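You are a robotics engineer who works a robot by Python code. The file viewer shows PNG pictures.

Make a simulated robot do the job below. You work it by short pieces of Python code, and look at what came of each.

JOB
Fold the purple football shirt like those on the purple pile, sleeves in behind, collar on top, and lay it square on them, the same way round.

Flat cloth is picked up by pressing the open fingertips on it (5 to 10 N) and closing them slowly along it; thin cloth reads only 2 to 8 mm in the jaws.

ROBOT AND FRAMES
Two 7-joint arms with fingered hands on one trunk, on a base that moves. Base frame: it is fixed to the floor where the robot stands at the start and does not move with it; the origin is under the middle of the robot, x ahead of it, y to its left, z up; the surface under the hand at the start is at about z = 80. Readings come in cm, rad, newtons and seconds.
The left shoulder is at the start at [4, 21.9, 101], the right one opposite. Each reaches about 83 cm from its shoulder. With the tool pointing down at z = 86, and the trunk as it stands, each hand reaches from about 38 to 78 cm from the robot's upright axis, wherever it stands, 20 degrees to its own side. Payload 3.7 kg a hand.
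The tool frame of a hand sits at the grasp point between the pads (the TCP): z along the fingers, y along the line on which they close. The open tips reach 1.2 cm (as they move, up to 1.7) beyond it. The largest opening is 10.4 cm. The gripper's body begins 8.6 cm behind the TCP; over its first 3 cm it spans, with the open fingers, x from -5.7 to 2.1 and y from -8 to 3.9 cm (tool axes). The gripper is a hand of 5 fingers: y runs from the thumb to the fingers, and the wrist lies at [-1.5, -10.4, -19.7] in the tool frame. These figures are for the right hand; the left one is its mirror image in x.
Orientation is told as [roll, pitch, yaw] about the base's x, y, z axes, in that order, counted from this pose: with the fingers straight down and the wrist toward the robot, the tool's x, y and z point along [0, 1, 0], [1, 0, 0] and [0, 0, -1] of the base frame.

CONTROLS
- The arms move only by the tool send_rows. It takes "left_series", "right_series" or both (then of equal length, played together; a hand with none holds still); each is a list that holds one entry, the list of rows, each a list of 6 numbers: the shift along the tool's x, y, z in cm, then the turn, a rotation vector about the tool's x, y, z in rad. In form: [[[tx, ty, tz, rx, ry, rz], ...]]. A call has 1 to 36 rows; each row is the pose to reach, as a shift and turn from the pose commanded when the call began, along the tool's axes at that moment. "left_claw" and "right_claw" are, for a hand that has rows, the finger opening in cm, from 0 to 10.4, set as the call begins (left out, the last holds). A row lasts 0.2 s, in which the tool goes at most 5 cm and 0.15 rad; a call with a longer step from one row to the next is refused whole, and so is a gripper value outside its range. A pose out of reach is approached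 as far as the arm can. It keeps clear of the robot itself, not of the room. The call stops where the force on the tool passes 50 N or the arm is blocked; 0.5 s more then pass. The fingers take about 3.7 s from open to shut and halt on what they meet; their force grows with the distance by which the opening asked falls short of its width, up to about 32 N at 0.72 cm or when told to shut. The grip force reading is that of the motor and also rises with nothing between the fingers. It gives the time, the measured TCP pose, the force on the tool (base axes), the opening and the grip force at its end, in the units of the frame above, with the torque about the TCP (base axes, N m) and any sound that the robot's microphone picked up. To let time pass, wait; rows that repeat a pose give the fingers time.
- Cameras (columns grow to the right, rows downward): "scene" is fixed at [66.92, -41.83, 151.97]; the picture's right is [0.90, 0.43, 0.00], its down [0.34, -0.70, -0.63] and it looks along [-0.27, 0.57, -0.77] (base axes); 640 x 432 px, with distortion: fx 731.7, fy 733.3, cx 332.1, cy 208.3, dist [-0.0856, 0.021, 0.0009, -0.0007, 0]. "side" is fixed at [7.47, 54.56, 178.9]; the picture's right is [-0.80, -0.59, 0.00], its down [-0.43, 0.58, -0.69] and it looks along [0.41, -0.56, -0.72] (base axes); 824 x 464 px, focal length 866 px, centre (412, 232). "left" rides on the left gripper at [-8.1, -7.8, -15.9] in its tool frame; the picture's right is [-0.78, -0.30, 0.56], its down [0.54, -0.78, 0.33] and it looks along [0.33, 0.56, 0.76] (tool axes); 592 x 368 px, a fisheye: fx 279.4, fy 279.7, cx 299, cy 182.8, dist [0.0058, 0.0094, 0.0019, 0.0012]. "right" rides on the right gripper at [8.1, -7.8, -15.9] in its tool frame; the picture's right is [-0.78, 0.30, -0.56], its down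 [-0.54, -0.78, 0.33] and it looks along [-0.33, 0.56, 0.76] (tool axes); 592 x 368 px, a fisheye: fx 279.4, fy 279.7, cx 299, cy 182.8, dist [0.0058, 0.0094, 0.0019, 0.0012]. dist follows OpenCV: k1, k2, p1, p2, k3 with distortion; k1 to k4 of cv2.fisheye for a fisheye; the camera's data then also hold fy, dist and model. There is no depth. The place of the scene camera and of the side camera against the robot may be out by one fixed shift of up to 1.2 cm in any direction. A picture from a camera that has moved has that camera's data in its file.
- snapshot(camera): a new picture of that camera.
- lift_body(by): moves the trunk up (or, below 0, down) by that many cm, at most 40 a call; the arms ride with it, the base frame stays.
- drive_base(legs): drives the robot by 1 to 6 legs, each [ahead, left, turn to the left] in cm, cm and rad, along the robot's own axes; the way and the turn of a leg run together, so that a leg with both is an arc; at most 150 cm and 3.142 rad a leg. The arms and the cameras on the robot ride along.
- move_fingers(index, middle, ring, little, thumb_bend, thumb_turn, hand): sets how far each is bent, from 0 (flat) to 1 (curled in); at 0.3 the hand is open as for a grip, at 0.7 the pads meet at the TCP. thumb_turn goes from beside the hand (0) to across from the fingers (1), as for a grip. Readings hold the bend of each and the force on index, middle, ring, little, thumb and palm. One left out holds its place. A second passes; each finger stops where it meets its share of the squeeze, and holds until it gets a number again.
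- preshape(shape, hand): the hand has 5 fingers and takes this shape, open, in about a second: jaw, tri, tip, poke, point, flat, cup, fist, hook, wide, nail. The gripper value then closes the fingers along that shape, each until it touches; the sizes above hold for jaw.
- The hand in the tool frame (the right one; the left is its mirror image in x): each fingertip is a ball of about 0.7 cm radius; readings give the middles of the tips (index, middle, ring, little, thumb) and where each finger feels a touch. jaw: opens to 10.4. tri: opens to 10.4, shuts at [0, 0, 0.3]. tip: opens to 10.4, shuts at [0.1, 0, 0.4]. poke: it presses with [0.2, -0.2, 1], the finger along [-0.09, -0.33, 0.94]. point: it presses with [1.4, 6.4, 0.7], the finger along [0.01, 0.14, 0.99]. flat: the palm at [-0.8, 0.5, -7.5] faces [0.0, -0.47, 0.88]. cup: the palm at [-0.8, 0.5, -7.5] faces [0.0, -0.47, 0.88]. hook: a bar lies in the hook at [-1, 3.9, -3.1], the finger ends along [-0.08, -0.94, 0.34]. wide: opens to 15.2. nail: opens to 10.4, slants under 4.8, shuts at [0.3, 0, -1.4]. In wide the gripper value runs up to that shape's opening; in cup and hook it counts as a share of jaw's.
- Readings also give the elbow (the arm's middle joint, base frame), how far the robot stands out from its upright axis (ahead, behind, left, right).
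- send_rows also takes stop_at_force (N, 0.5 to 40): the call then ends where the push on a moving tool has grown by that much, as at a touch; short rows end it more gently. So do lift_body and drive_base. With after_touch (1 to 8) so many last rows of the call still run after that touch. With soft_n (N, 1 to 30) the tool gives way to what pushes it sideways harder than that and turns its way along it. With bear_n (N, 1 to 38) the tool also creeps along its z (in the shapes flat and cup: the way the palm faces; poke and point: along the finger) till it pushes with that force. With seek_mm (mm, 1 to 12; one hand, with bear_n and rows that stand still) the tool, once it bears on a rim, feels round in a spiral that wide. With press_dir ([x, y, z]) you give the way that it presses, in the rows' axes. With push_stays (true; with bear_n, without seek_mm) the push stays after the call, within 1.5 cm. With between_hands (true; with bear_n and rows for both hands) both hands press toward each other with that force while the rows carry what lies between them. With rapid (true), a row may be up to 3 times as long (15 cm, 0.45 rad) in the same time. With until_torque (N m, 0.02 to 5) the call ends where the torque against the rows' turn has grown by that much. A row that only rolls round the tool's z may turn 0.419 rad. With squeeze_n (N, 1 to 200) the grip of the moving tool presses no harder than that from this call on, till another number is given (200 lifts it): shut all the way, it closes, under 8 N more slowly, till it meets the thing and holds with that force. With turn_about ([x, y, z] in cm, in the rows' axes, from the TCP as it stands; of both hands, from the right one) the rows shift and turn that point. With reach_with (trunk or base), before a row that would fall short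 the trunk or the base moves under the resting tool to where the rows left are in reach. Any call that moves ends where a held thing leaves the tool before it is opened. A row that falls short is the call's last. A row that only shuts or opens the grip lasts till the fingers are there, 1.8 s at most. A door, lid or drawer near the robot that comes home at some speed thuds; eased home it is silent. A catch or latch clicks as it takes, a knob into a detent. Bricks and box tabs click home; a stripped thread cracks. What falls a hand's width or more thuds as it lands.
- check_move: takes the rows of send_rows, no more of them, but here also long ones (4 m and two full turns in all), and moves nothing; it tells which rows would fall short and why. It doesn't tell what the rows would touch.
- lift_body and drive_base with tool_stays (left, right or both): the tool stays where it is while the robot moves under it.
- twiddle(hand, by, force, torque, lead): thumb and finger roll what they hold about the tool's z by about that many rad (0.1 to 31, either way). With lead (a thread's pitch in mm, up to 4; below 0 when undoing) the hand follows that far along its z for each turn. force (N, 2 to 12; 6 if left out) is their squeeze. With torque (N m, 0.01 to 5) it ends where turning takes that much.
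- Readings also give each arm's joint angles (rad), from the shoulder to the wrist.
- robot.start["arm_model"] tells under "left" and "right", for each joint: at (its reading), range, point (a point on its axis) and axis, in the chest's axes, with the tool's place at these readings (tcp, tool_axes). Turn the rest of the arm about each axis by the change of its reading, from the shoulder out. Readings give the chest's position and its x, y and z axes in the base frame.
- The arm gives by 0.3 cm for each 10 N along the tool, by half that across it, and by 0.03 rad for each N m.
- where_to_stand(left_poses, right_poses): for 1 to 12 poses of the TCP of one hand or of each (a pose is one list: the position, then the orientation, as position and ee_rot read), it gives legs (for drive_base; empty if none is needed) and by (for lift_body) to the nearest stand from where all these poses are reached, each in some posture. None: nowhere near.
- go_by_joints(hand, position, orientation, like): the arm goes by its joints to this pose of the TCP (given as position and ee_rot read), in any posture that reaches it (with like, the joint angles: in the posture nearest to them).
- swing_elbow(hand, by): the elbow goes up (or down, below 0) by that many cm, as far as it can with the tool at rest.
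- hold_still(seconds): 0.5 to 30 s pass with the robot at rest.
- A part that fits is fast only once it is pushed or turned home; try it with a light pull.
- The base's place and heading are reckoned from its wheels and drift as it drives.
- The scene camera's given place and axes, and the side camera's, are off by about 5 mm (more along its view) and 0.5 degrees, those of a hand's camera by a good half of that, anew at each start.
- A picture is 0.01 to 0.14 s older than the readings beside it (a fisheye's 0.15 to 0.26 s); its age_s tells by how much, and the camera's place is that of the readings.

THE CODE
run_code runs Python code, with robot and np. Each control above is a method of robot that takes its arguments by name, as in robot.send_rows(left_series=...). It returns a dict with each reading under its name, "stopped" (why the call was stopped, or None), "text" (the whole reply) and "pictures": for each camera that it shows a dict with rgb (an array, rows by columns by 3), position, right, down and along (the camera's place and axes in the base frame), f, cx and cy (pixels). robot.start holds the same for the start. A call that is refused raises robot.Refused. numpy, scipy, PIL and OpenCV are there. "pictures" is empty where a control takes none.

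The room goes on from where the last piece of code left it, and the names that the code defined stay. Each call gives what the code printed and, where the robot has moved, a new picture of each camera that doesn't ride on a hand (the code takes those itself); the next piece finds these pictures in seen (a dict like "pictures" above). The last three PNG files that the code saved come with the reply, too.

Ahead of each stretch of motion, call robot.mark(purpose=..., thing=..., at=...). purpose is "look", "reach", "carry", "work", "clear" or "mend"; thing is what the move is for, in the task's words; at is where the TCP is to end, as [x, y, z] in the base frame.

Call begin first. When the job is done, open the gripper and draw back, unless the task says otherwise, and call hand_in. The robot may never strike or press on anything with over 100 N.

Request:
begin()

```text
The code runs in /workdir/runs/start0.
clock: 0.0
left_position: [58.7, 17.21, 104.8]
left_ee_rot: [-0.004, 0.009, 0.003]
left_contact_force: [0.0, 0.0, 0.0]
left_torque: [0.0, 0.0, 0.0]
left_width: 10.37
left_grip_force: 0.0
left_shape: jaw
left_bend: [0.3, 0.3, 0.3, 0.3, 0.3, 0.97]
left_finger forces: [0.0, 0.1, 0.0, 0.1, 0.0, 0.0]
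left_fingertips: [[-0.56, 5.74, 0.3], [1.11, 5.89, 0.39], [2.89, 6.0, 0.0], [4.27, 5.63, -1.86], [0.04, -5.9, 0.18]]
left_joint angles: [1.799, 0.527, -1.119, 1.34, 1.173, -1.705, 0.71]
left_elbow: [31.39, 36.29, 108.21]
right_position: [40.38, -27.76, 104.09]
right_ee_rot: [0.0, -0.007, 0.005]
right_contact_force: [0.0, 0.0, 0.0]
right_torque: [0.0, 0.0, 0.0]
right_width: 10.37
right_grip_force: 0.0
right_shape: jaw
right_bend: [0.3, 0.3, 0.3, 0.3, 0.3, 0.97]
right_finger forces: [0.0, 0.0, 0.0, 0.1, 0.0, 0.0]
right_fingertips: [[0.65, 5.7, 0.3], [-1.08, 5.9, 0.39], [-2.76, 5.83, -0.1], [-4.39, 5.69, -1.88], [-0.01, -5.94, 0.16]]
right_joint angles: [2.082, 1.164, -1.311, 2.051, -1.56, 1.709, -2.267]
right_elbow: [16.21, -50.3, 108.4]
trunk travel left (down, up): [-24.7, 22.5]
robot x, y, heading: [-0.07, 0.07, 0.001]
stands out: [66.0, 42.0, 44.0, 58.0]
chest position: [0.15, -0.1, 100.92]
chest axes: [[1.0, 0.0, -0.0015], [0.0, 1.0, 0.0007], [0.0015, -0.0007, 1.0]]
at 0 s; pictures: scene, side
```

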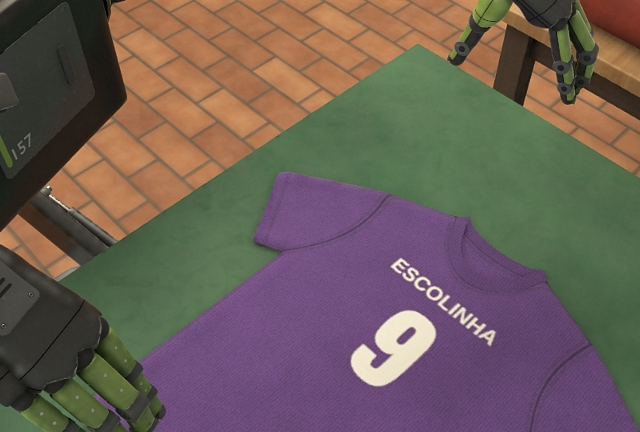

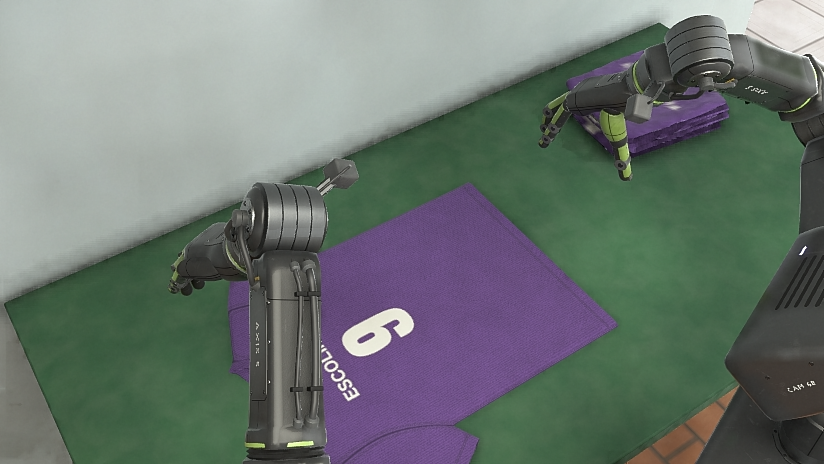

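```python
import numpy as np, cv2, json
from PIL import Image
print(robot.start.keys())
for k,v in robot.start['pictures'].items():
    print(k,{a:b for a,b in v.items() if a!='rgb'})
P={}
for c in ['left','right','scene','side']:
    r=robot.snapshot(camera=c)
    p=r['pictures'][c]
    P[c]=p
    print(c,{a:b for a,b in p.items() if a!='rgb'})
    Image.fromarray(p['rgb']).save(f'{c}0.png')
def up(p,name,s=2):
    im=Image.fromarray(p['rgb']); im.resize((im.width*s,im.height*s),Image.LANCZOS).save(name)
up(P['left'],'a.png');up(P['right'],'b.png');up(P['side'],'c.png')
print(robot.start['arm_model'])
```

```text
dict_keys(['stopped', 'text', 'clock', 'left_position', 'left_ee_rot', 'left_contact_force', 'left_torque', 'left_width', 'left_grip_force', 'left_shape', 'left_bend', 'left_finger forces', 'left_fingertips', 'left_joint angles', 'left_elbow', 'right_position', 'right_ee_rot', 'right_contact_force', 'right_torque', 'right_width', 'right_grip_force', 'right_shape', 'right_bend', 'right_finger forces', 'right_fingertips', 'right_joint angles', 'right_elbow', 'trunk travel left (down, up)', 'robot x, y, heading', 'stands out', 'chest position', 'chest axes', 'pictures', 'arm_model'])
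scene {'position': array([ 66.92, -41.83, 151.97]), 'right': array([0.9008, 0.4343, 0.    ]), 'down': array([ 0.3363, -0.6977, -0.6326]), 'along': array([-0.2747,  0.5698, -0.7745]), 'f': 731.7, 'cx': 332.1, 'cy': 208.3, 'fy': 733.3, 'dist': array([-0.0856,  0.021 ,  0.0009, -0.0007,  0.    ]), 'model': 'radial', 'age_s': 0.097}
right {'position': array([ 32.44, -19.77, 119.96]), 'right': array([ 0.2966, -0.7747,  0.5584]), 'down': array([-0.7717, -0.5389, -0.3378]), 'along': array([ 0.5626, -0.3308, -0.7578]), 'f': 279.4, 'cx': 299.0, 'cy': 182.8, 'fy': 279.7, 'dist': array([0.0058, 0.0094, 0.0019, 0.0012]), 'model': 'fisheye', 'age_s': 0.182}
left {'position': array([ 51.08,   9.1 , 120.84]), 'right': array([-0.2995, -0.7784, -0.5518]), 'down': array([-0.7809,  0.5322, -0.3269]), 'along': array([ 0.5482,  0.3331, -0.7672]), 'f': 279.4, 'cx': 299.0, 'cy': 182.8, 'fy': 279.7, 'dist': array([0.0058, 0.0094, 0.0019, 0.0012]), 'model': 'fisheye', 'age_s': 0.198}
side {'position': array([  7.47,  54.56, 178.9 ]), 'right': array([-0.8044, -0.5941,  0.    ]), 'down': array([-0.4272,  0.5784, -0.6949]), 'along': array([ 0.4128, -0.5589, -0.7191]), 'f': 865.8, 'cx': 412.0, 'cy': 232.0, 'age_s': 0.106}
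left {'position': array([ 51.08,   9.1 , 120.84]), 'right': array([-0.2995, -0.7784, -0.5518]), 'down': array([-0.7809,  0.5322, -0.3269]), 'along': array([ 0.5482,  0.3331, -0.7672]), 'f': 279.4, 'cx': 299.0, 'cy': 182.8, 'fy': 279.7, 'dist': array([0.0058, 0.0094, 0.0019, 0.0012]), 'model': 'fisheye', 'age_s': 0.198}
right {'position': array([ 32.44, -19.77, 119.96]), 'right': array([ 0.2966, -0.7747,  0.5584]), 'down': array([-0.7717, -0.5389, -0.3378]), 'along': array([ 0.5626, -0.3308, -0.7578]), 'f': 279.4, 'cx': 299.0, 'cy': 182.8, 'fy': 279.7, 'dist': array([0.0058, 0.0094, 0.0019, 0.0012]), 'model': 'fisheye', 'age_s': 0.182}
scene {'position': array([ 66.92, -41.83, 151.97]), 'right': array([0.9008, 0.4343, 0.    ]), 'down': array([ 0.3363, -0.6977, -0.6326]), 'along': array([-0.2747,  0.5698, -0.7745]), 'f': 731.7, 'cx': 332.1, 'cy': 208.3, 'fy': 733.3, 'dist': array([-0.0856,  0.021 ,  0.0009, -0.0007,  0.    ]), 'model': 'radial', 'age_s': 0.097}
side {'position': array([  7.47,  54.56, 178.9 ]), 'right': array([-0.8044, -0.5941,  0.    ]), 'down': array([-0.4272,  0.5784, -0.6949]), 'along': array([ 0.4128, -0.5589, -0.7191]), 'f': 865.8, 'cx': 412.0, 'cy': 232.0, 'age_s': 0.106}
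{'left': {'at': [1.79961, 0.52657, -1.11963, 1.34006, 1.17216, -1.70536, 0.71017], 'range': [[-1.15192, 2.96706], [-0.40143, 2.56563], [-2.56563, 2.56563], [0.03491, 2.51327], [-2.86234, 2.86234], [-2.00713, 2.00713], [-3.00197, 3.00197]], 'point': [[3.85, 15.14, 0.05], [3.85, 21.99, 0.05], [11.86, 26.77, 1.92], [31.23, 36.38, 7.35], [37.63, 31.7, 12.74], [48.07, 18.91, 23.88], [51.35, 18.9, 19.47]], 'axis': [[0.0, -1.0, 0.0007], [-0.2283, 0.0007, 0.9736], [-0.8417, -0.5027, -0.197], [0.4188, -0.3776, -0.8258], [-0.5242, 0.6421, -0.5594], [-0.5208, -0.7614, -0.386], [-0.5974, 0.0021, 0.8019]], 'slides': [False, False, False, False, False, False, False], 'tcp': [58.41, 17.35, 4.1], 'tool_axes': [[-0.0027, 1.0, -0.0047], [1.0, 0.0026, -0.0055], [-0.0055, -0.0047, -1.0]]}, 'right': {'at': [2.082, 1.16431, -1.31092, 2.04989, -1.5598, 1.70833, -2.26736], 'range': [[-1.15192, 2.96706], [-0.40143, 2.56563], [-2.56563, 2.56563], [0.03491, 2.51327], [-2.86234, 2.86234], [-2.00713, 2.00713], [-3.00197, 3.00197]], 'point': [[3.85, -14.99, 0.08], [3.85, -21.84, 0.08], [7.13, -30.58, 1.93], [16.08, -50.2, 7.57], [21.18, -44.33, 13.16], [29.46, -29.14, 23.02], [32.81, -29.13, 18.66]], 'axis': [[0.0, -1.0, 0.0007], [0.4905, -0.0006, -0.8714], [0.3446, -0.9184, 0.1946], [-0.6797, -0.1011, 0.7265], [0.4157, 0.763, 0.4951], [-0.6118, 0.6374, -0.4685], [0.6097, 0.0025, -0.7926]], 'slides': [False, False, False, False, False, False, False], 'tcp': [40.09, -27.61, 3.4], 'tool_axes': [[-0.006, 1.0, -0.0014], [0.9999, 0.006, 0.0099], [0.0099, -0.0013, -0.9999]]}}
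at 0 s; pictures: a.png, b.png, c.png
```

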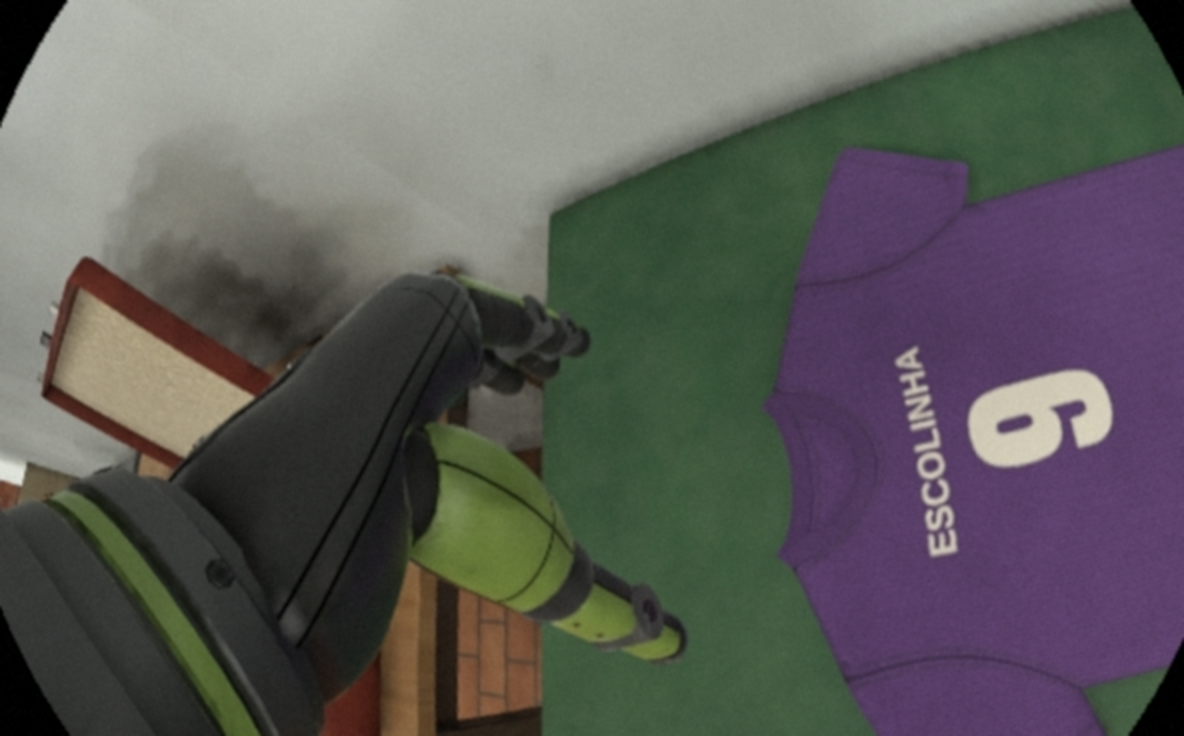

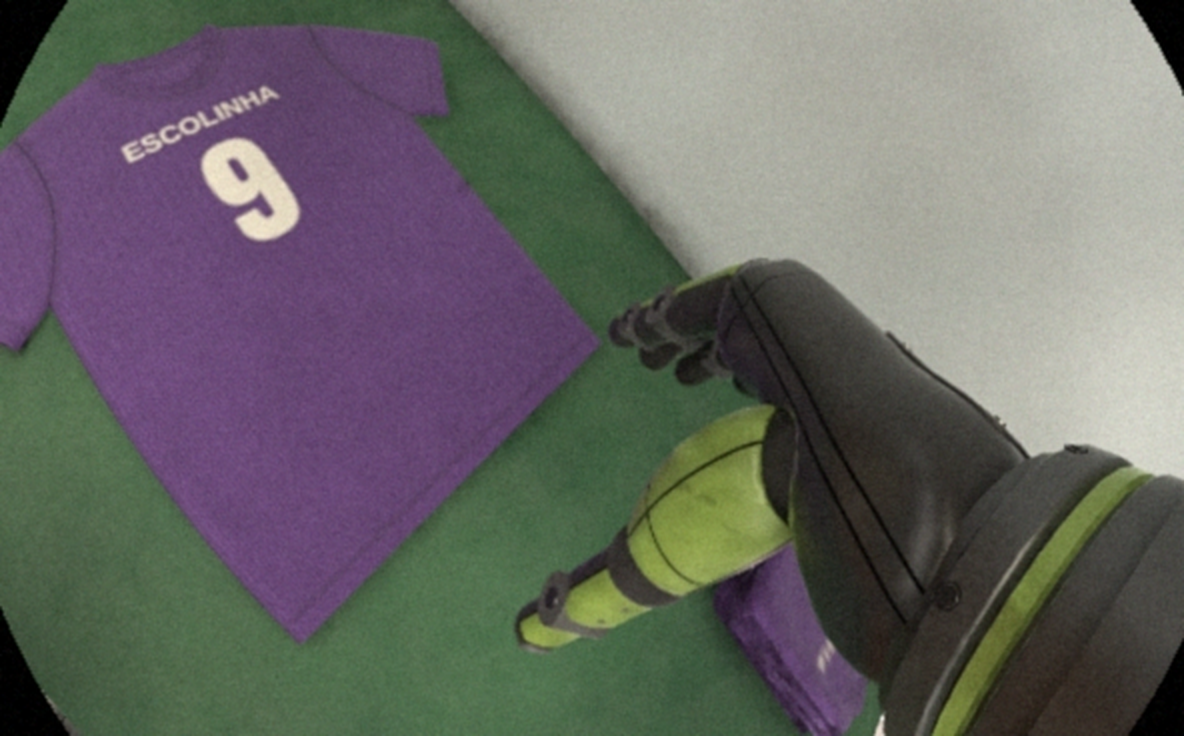

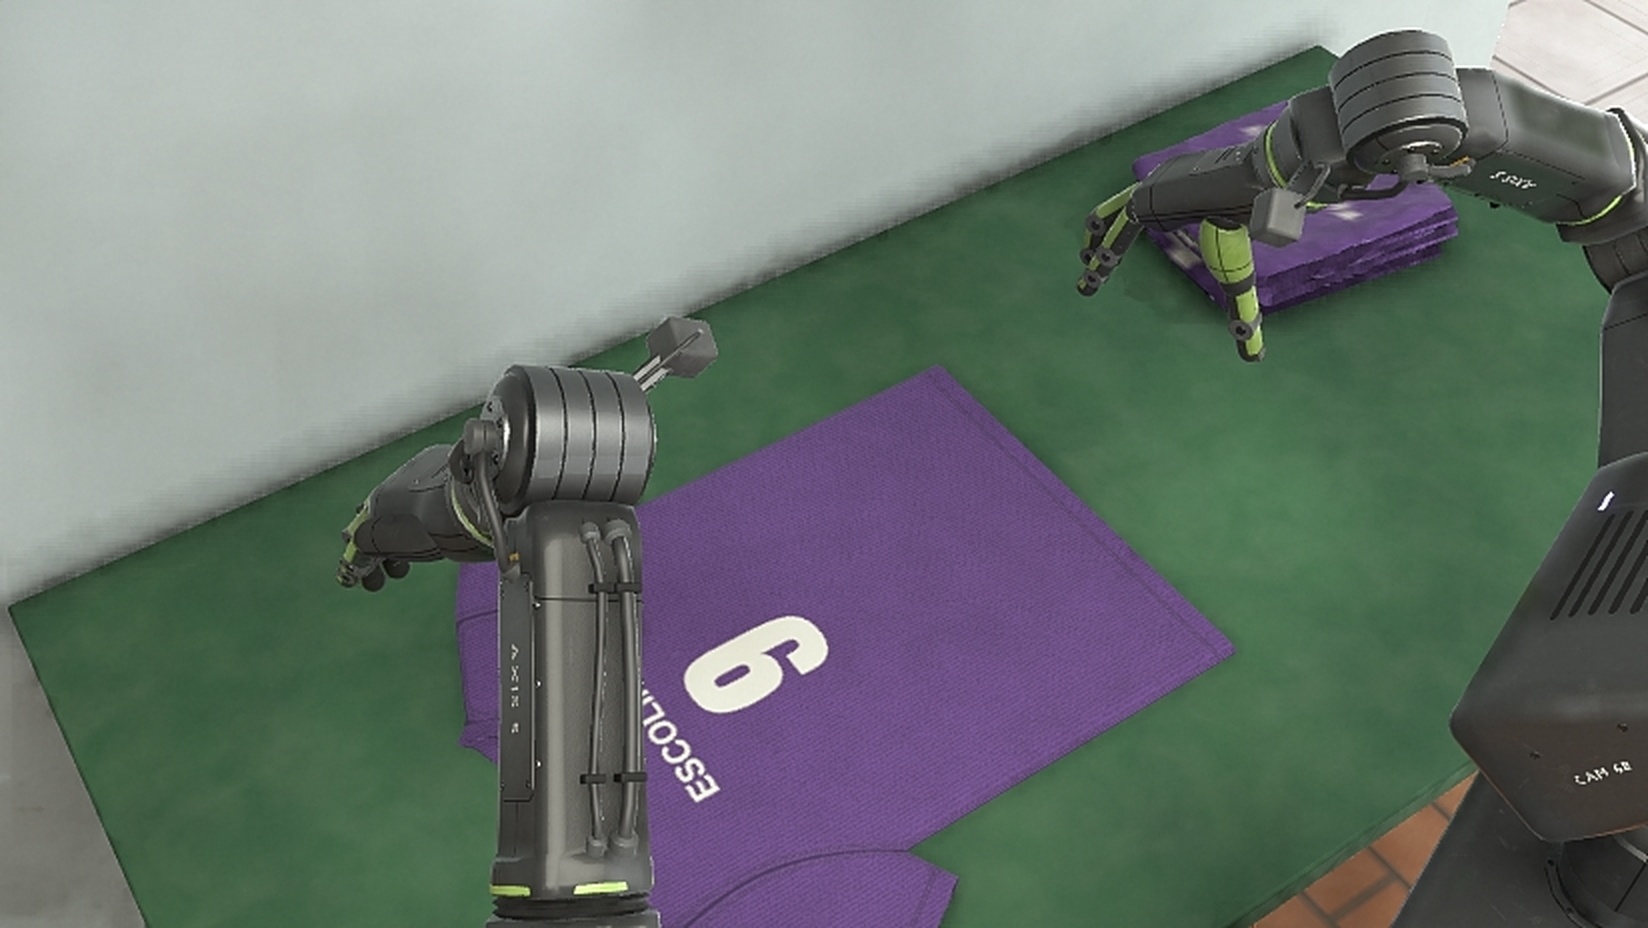

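```python
def proj(p,X):
    X=np.asarray(X,float); sh=X.shape[:-1]; X=X.reshape(-1,3)
    d=X-np.array(p['position']); 
    x=d@np.array(p['right']); y=d@np.array(p['down']); z=d@np.array(p['along'])
    fx=p['f']; fy=p.get('fy',fx); m=p.get('model',None)
    if m=='fisheye':
        r=np.hypot(x,y)+1e-9; th=np.arctan2(r,z); k=p['dist']
        td=th*(1+k[0]*th**2+k[1]*th**4+k[2]*th**6+k[3]*th**8)
        u=fx*td*x/r+p['cx']; v=fy*td*y/r+p['cy']
        bad=th>1.4
    else:
        zz=np.where(z>1e-3,z,1e-3); a=x/zz;b=y/zz
        bad=z<1e-3
        if m=='radial':
            k1,k2,p1,p2,k3=p['dist']; r2=a*a+b*b
            bad=bad|(r2>1.0)
            f=1+k1*r2+k2*r2**2+k3*r2**3
            a,b=a*f+2*p1*a*b+p2*(r2+2*a*a), b*f+p1*(r2+2*b*b)+2*p2*a*b
        u=fx*a+p['cx']; v=fy*b+p['cy']
    u=np.where(bad,-1e4,u); v=np.where(bad,-1e4,v)
    return np.stack([u,v],-1).reshape(sh+(2,))
def ray(p,u,v):
    fx=p['f']; fy=p.get('fy',fx); m=p.get('model',None)
    a=(u-p['cx'])/fx; b=(v-p['cy'])/fy
    if m=='fisheye':
        td=np.hypot(a,b); k=p['dist']; th=td
        for i in range(20):
            th=td/(1+k[0]*th**2+k[1]*th**4+k[2]*th**6+k[3]*th**8)
        d=np.array([np.sin(th)*a/(td+1e-12),np.sin(th)*b/(td+1e-12),np.cos(th)])
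    else:
        if m=='radial':
            K=np.array([[fx,0,p['cx']],[0,fy,p['cy']],[0,0,1]])
            a,b=cv2.undistortPoints(np.array([[[u,v]]],float),K,np.array(p['dist']))[0,0]
        d=np.array([a,b,1.])
    w=d[0]*np.array(p['right'])+d[1]*np.array(p['down'])+d[2]*np.array(p['along'])
    return w/np.linalg.norm(w)
def hit(p,u,v,z=80.):
    w=ray(p,u,v); o=np.array(p['position']); t=(z-o[2])/w[2]
    return o+t*w
def tri(obs):
    A=np.zeros((3,3));b=np.zeros(3)
    for p,u,v in obs:
        w=ray(p,u,v); M=np.eye(3)-np.outer(w,w); A+=M; b+=M@np.array(p['position'])
    X=np.linalg.solve(A,b)
    res=[np.linalg.norm(np.cross(ray(p,u,v),X-np.array(p['position']))) for p,u,v in obs]
    return X,res
def ortho(p,z=80.,xr=(10,100),yr=(-90,60),s=8,grid=10,name=None):
    # image: up = +x, left = +y
    xs=np.arange(xr[1],xr[0],-1/s); ys=np.arange(yr[1],yr[0],-1/s)
    Xg,Yg=np.meshgrid(xs,ys,indexing='ij')
    uv=proj(p,np.stack([Xg,Yg,np.full_like(Xg,z)],-1)).astype(np.float32)
    im=cv2.remap(p['rgb'],uv[...,0],uv[...,1],cv2.INTER_CUBIC)
    im=np.ascontiguousarray(im)
    if grid:
        ov=im.copy()
        for x in range(int(np.ceil(xr[0]/grid))*grid,int(xr[1])+1,grid):
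            r=int(round((xr[1]-x)*s)); cv2.line(ov,(0,r),(im.shape[1],r),(255,255,0),1); cv2.putText(im,str(x),(2,r-2),0,0.45,(255,255,255),1);cv2.putText(ov,str(x),(2,r-2),0,0.45,(255,255,255),1)
        for y in range(int(np.ceil(yr[0]/grid))*grid,int(yr[1])+1,grid):
            c=int(round((yr[1]-y)*s)); cv2.line(ov,(c,0),(c,im.shape[0]),(255,255,0),1); cv2.putText(im,str(y),(c+2,12),0,0.45,(255,255,255),1);cv2.putText(ov,str(y),(c+2,12),0,0.45,(255,255,255),1)
        im=cv2.addWeighted(im,0.7,ov,0.3,0)
    if name: Image.fromarray(im).save(name)
    return im
ortho(P['side'],name='a.png'); ortho(P['right'],name='b.png'); 
a=ortho(P['scene'],yr=(-40,60)); b=ortho(P['left'],yr=(-40,60)); Image.fromarray(np.hstack([a,b])).save('c.png')
```

```text
at 0 s; pictures: a.png, b.png, c.png
```

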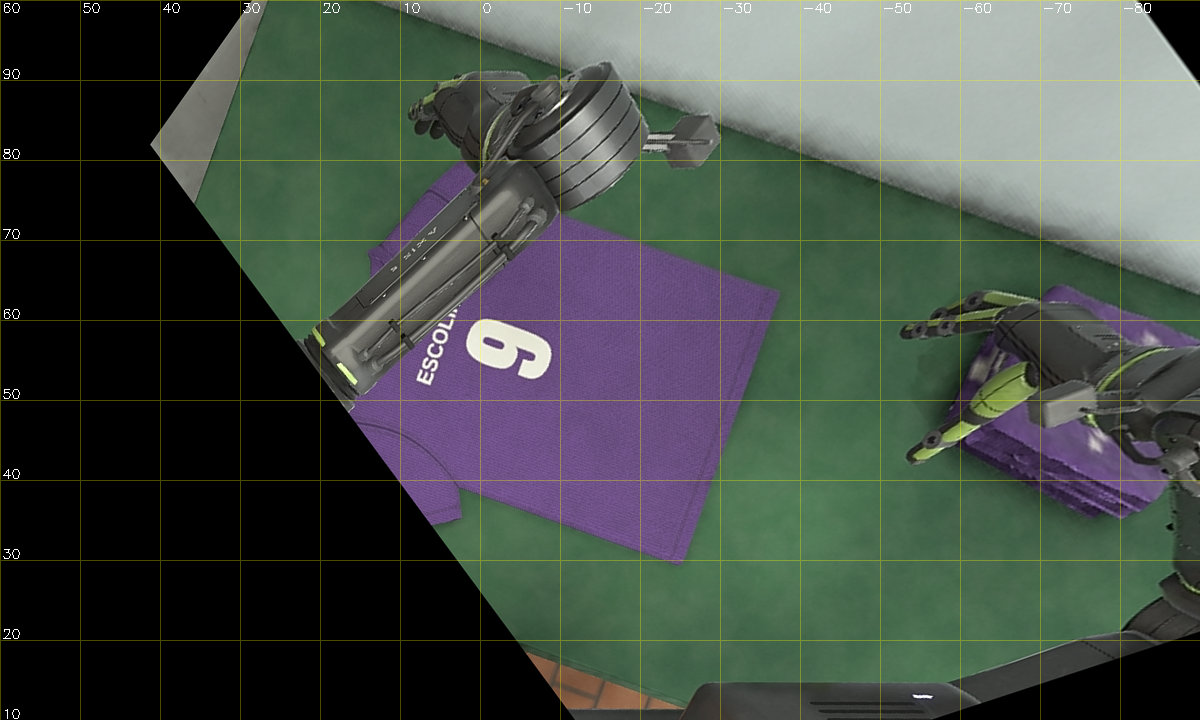

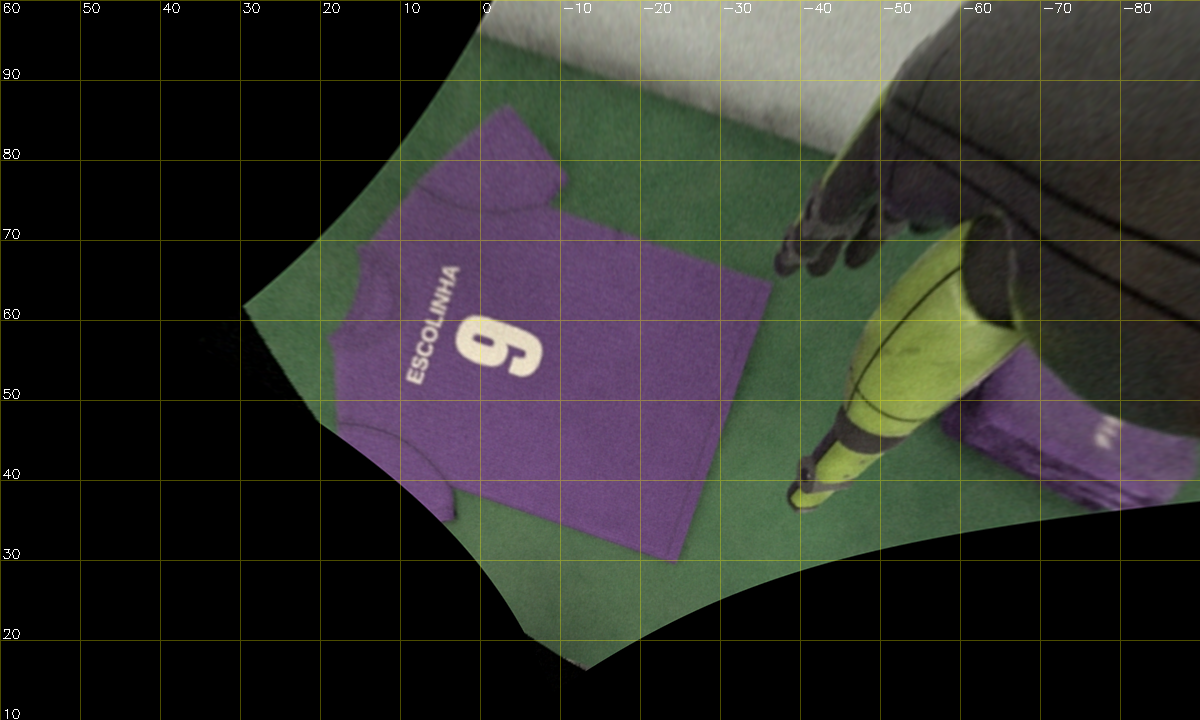

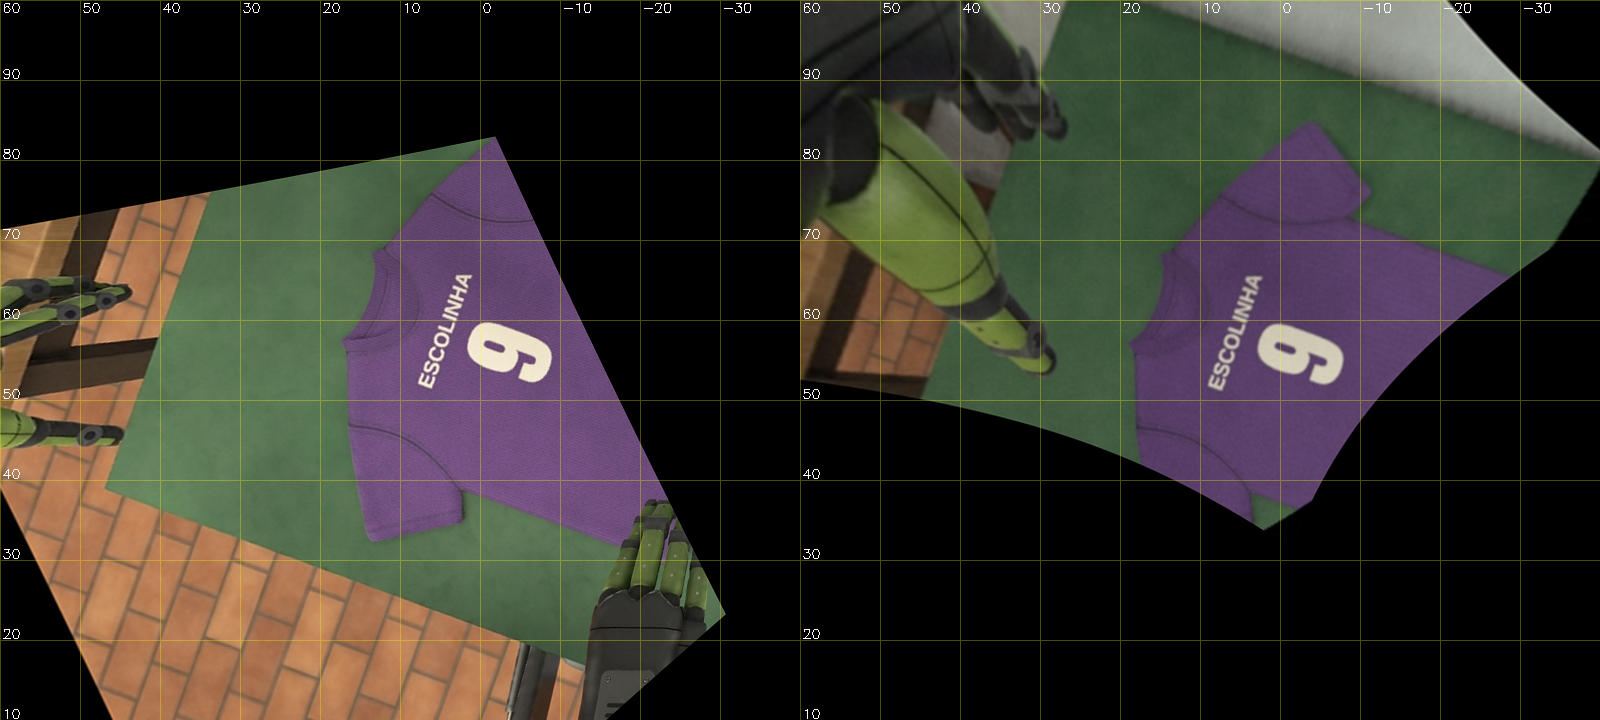

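```python
def crop(p,box,name,s=4):
    im=Image.fromarray(p['rgb']).crop(box); im=im.resize((im.width*s,im.height*s),Image.LANCZOS); 
    if name: im.save(name)
    return im
def avg(cam,n=6):
    acc=0
    for i in range(n):
        p=robot.snapshot(camera=cam)['pictures'][cam]; acc=acc+p['rgb'].astype(float)
    p=dict(p); p['rgb']=(acc/n).astype(np.uint8); return p
crop(P['scene'],(380,170,640,370),'a.png',5)
crop(P['side'],(530,10,780,190),'b.png',6)
crop(P['right'],(330,250,470,368),'c.png',7)
```

```text
at 0 s; pictures: a.png, b.png, c.png
```

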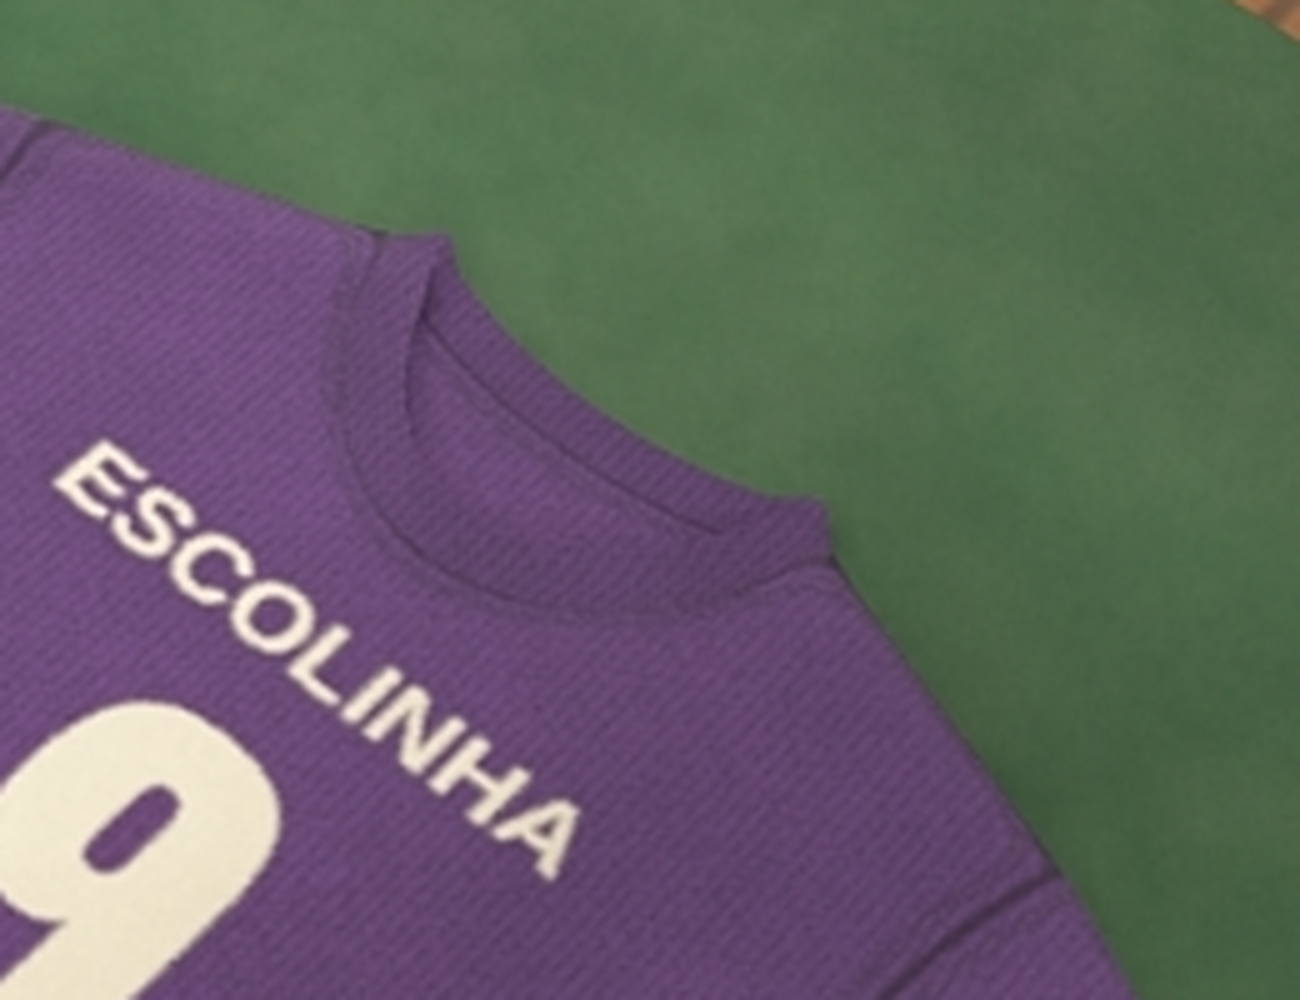

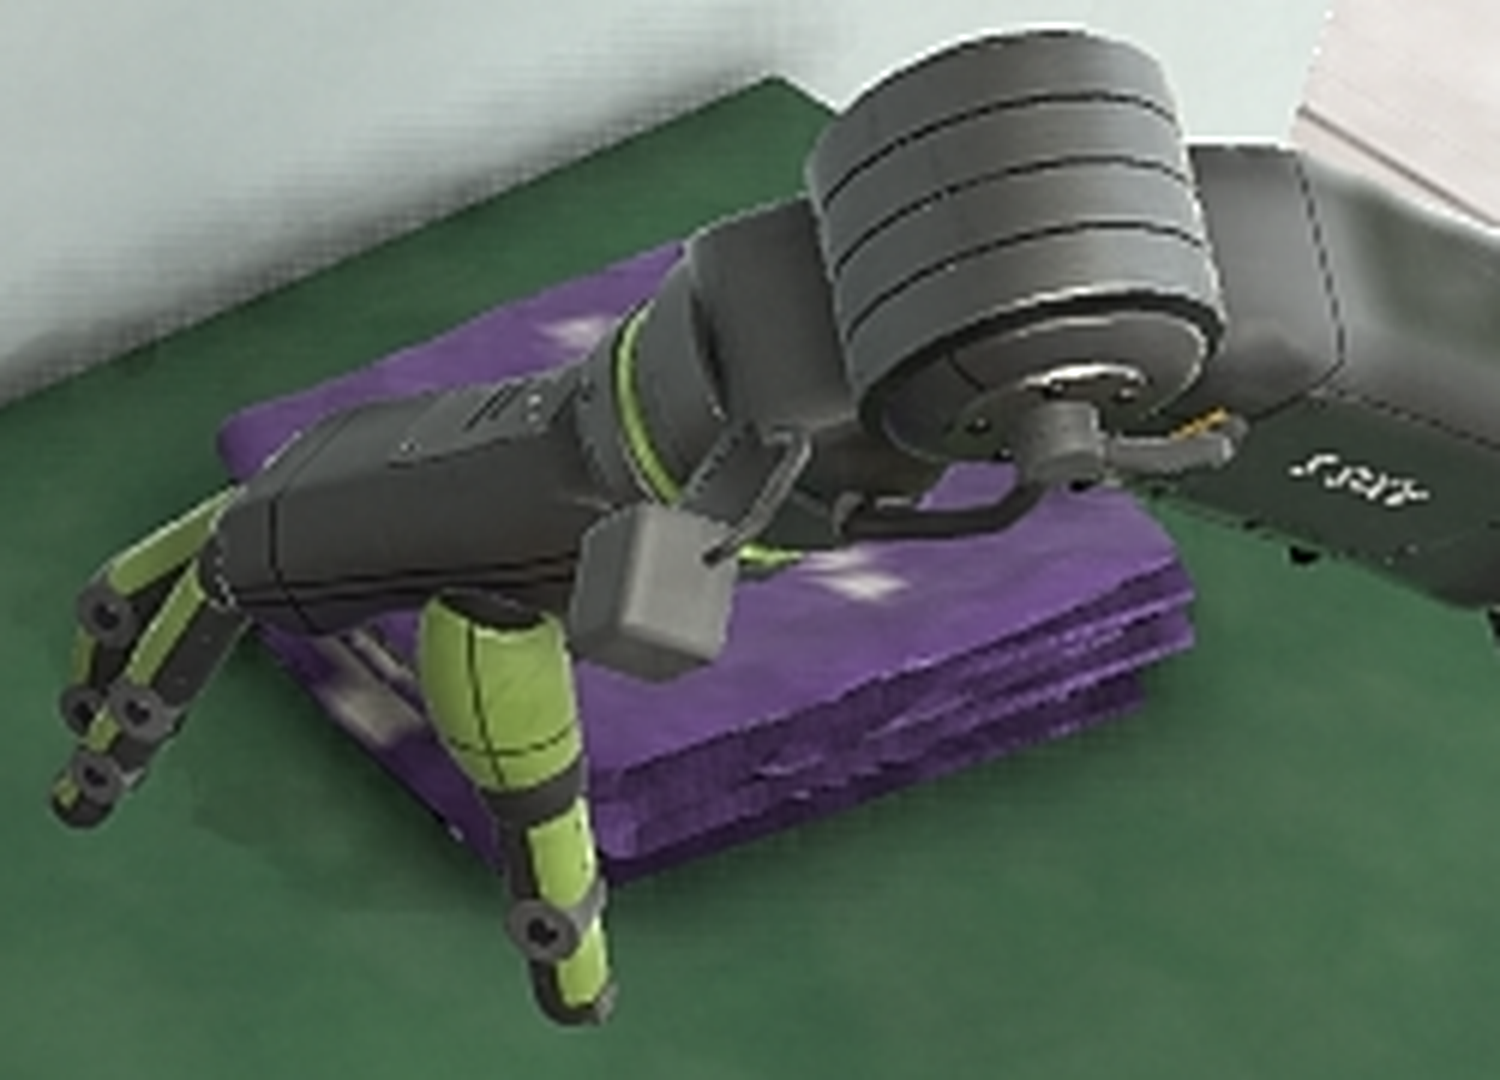

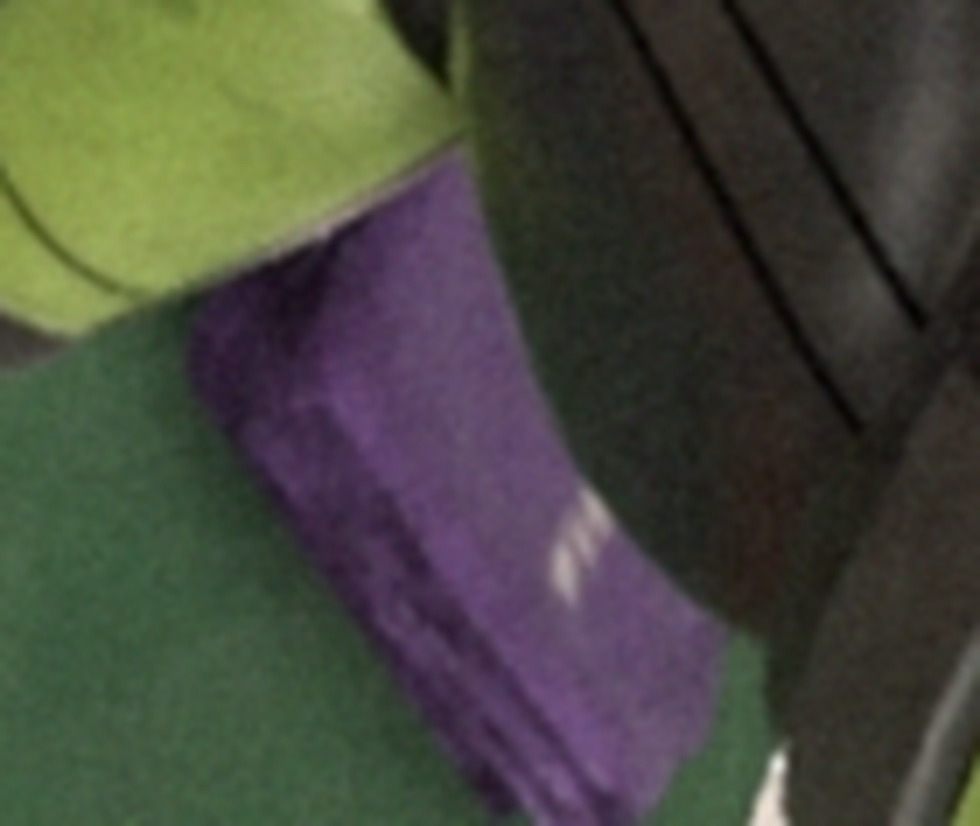

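```python
S,C,Lc,Rc=P['side'],P['scene'],P['left'],P['right']
# table height checks
print('hem near',tri([(S,617.5,325.5),(Rc,151.5,321)]))
print('hem far',tri([(S,469,182.5),(Rc,299.5,172)]))
print('sleeve low near',tri([(S,479,438),(C,254,241),(Rc,9,175)]))
print('collar far',tri([(S,231,371),(C,545,270),(Lc,382,203),(Rc,105,13)]))
print('pile corner',tri([(S,632.5,139.2),(Rc,377.9,307.1)]))
for z in (84,85,86,87,88):
    a=hit(S,632.5,139.2,z);b=hit(S,567.5,80,z);c=hit(S,725.8,102.5,z)
    print(z,a.round(1),b.round(1),c.round(1),np.linalg.norm(a-b).round(1),np.linalg.norm(a-c).round(1),np.degrees(np.arctan2(*(b-a)[1::-1])).round(1),np.degrees(np.arctan2(*(a-c)[1::-1])).round(1))
print('table', hit(S,4,303),hit(S,659,23),hit(C,418,43),hit(C,60,285))
a,b=hit(S,4,303),hit(S,659,23); print(np.degrees(np.arctan2(*(a-b)[1::-1])),np.linalg.norm(a-b))
a,b=hit(S,617.5,325.5),hit(S,469,182.5); print(a,b,np.degrees(np.arctan2(*(b-a)[1::-1])),np.linalg.norm(a-b))
crop(P['side'],(600,230,824,464),'a.png',4)
crop(P['scene'],(0,130,240,330),'b.png',4)
```

```text
hem near (array([ 29.54778846, -24.65302244,  80.07690848]), [np.float64(0.2341830741271164), np.float64(0.23418307412712122)])
hem far (array([ 62.40098113, -35.51169962,  82.1118859 ]), [np.float64(0.17586184604179286), np.float64(0.17586184604177132)])
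sleeve low near (array([35.16192417,  2.52203402, 80.43077301]), [np.float64(0.025674079862708955), np.float64(0.41310818510887715), np.float64(0.39921311559172445)])
collar far (array([68.33812111, 14.21683521, 80.19735468]), [np.float64(0.25797265566723915), np.float64(0.6086523289712341), np.float64(0.6895340790978828), np.float64(0.45860649275795906)])
pile corner (array([ 49.25976034, -71.52500684,  73.58639402]), [np.float64(0.3439518101109687), np.float64(0.34395181011097614)])
84 [ 44.8 -59.1  84. ] [ 62.  -67.4  84. ] [ 36.  -78.2  84. ] 19.1 21.0 -25.6 65.3
85 [ 44.4 -57.9  85. ] [ 61.5 -66.1  85. ] [ 35.7 -76.8  85. ] 18.9 20.8 -25.6 65.3
86 [ 44.  -56.7  86. ] [ 60.9 -64.8  86. ] [ 35.4 -75.4  86. ] 18.7 20.6 -25.6 65.3
87 [ 43.6 -55.5  87. ] [ 60.3 -63.5  87. ] [ 35.1 -74.   87. ] 18.5 20.4 -25.6 65.3
88 [ 43.2 -54.3  88. ] [ 59.7 -62.2  88. ] [ 34.8 -72.6  88. ] 18.3 20.1 -25.6 65.3
table [103.91662356  25.05837949  80.        ] [  58.8506897  -101.14072568   80.        ] [39.02668533 47.06725675 80.        ] [ 17.4736833  -13.37581551  80.        ]
70.34825974836328 134.00430045030794
[ 29.35593919 -24.82564729  80.        ] [ 63.40991746 -37.31020335  80.        ] -20.133481553574033 36.27034016771275
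at 0 s; pictures: a.png, b.png
```

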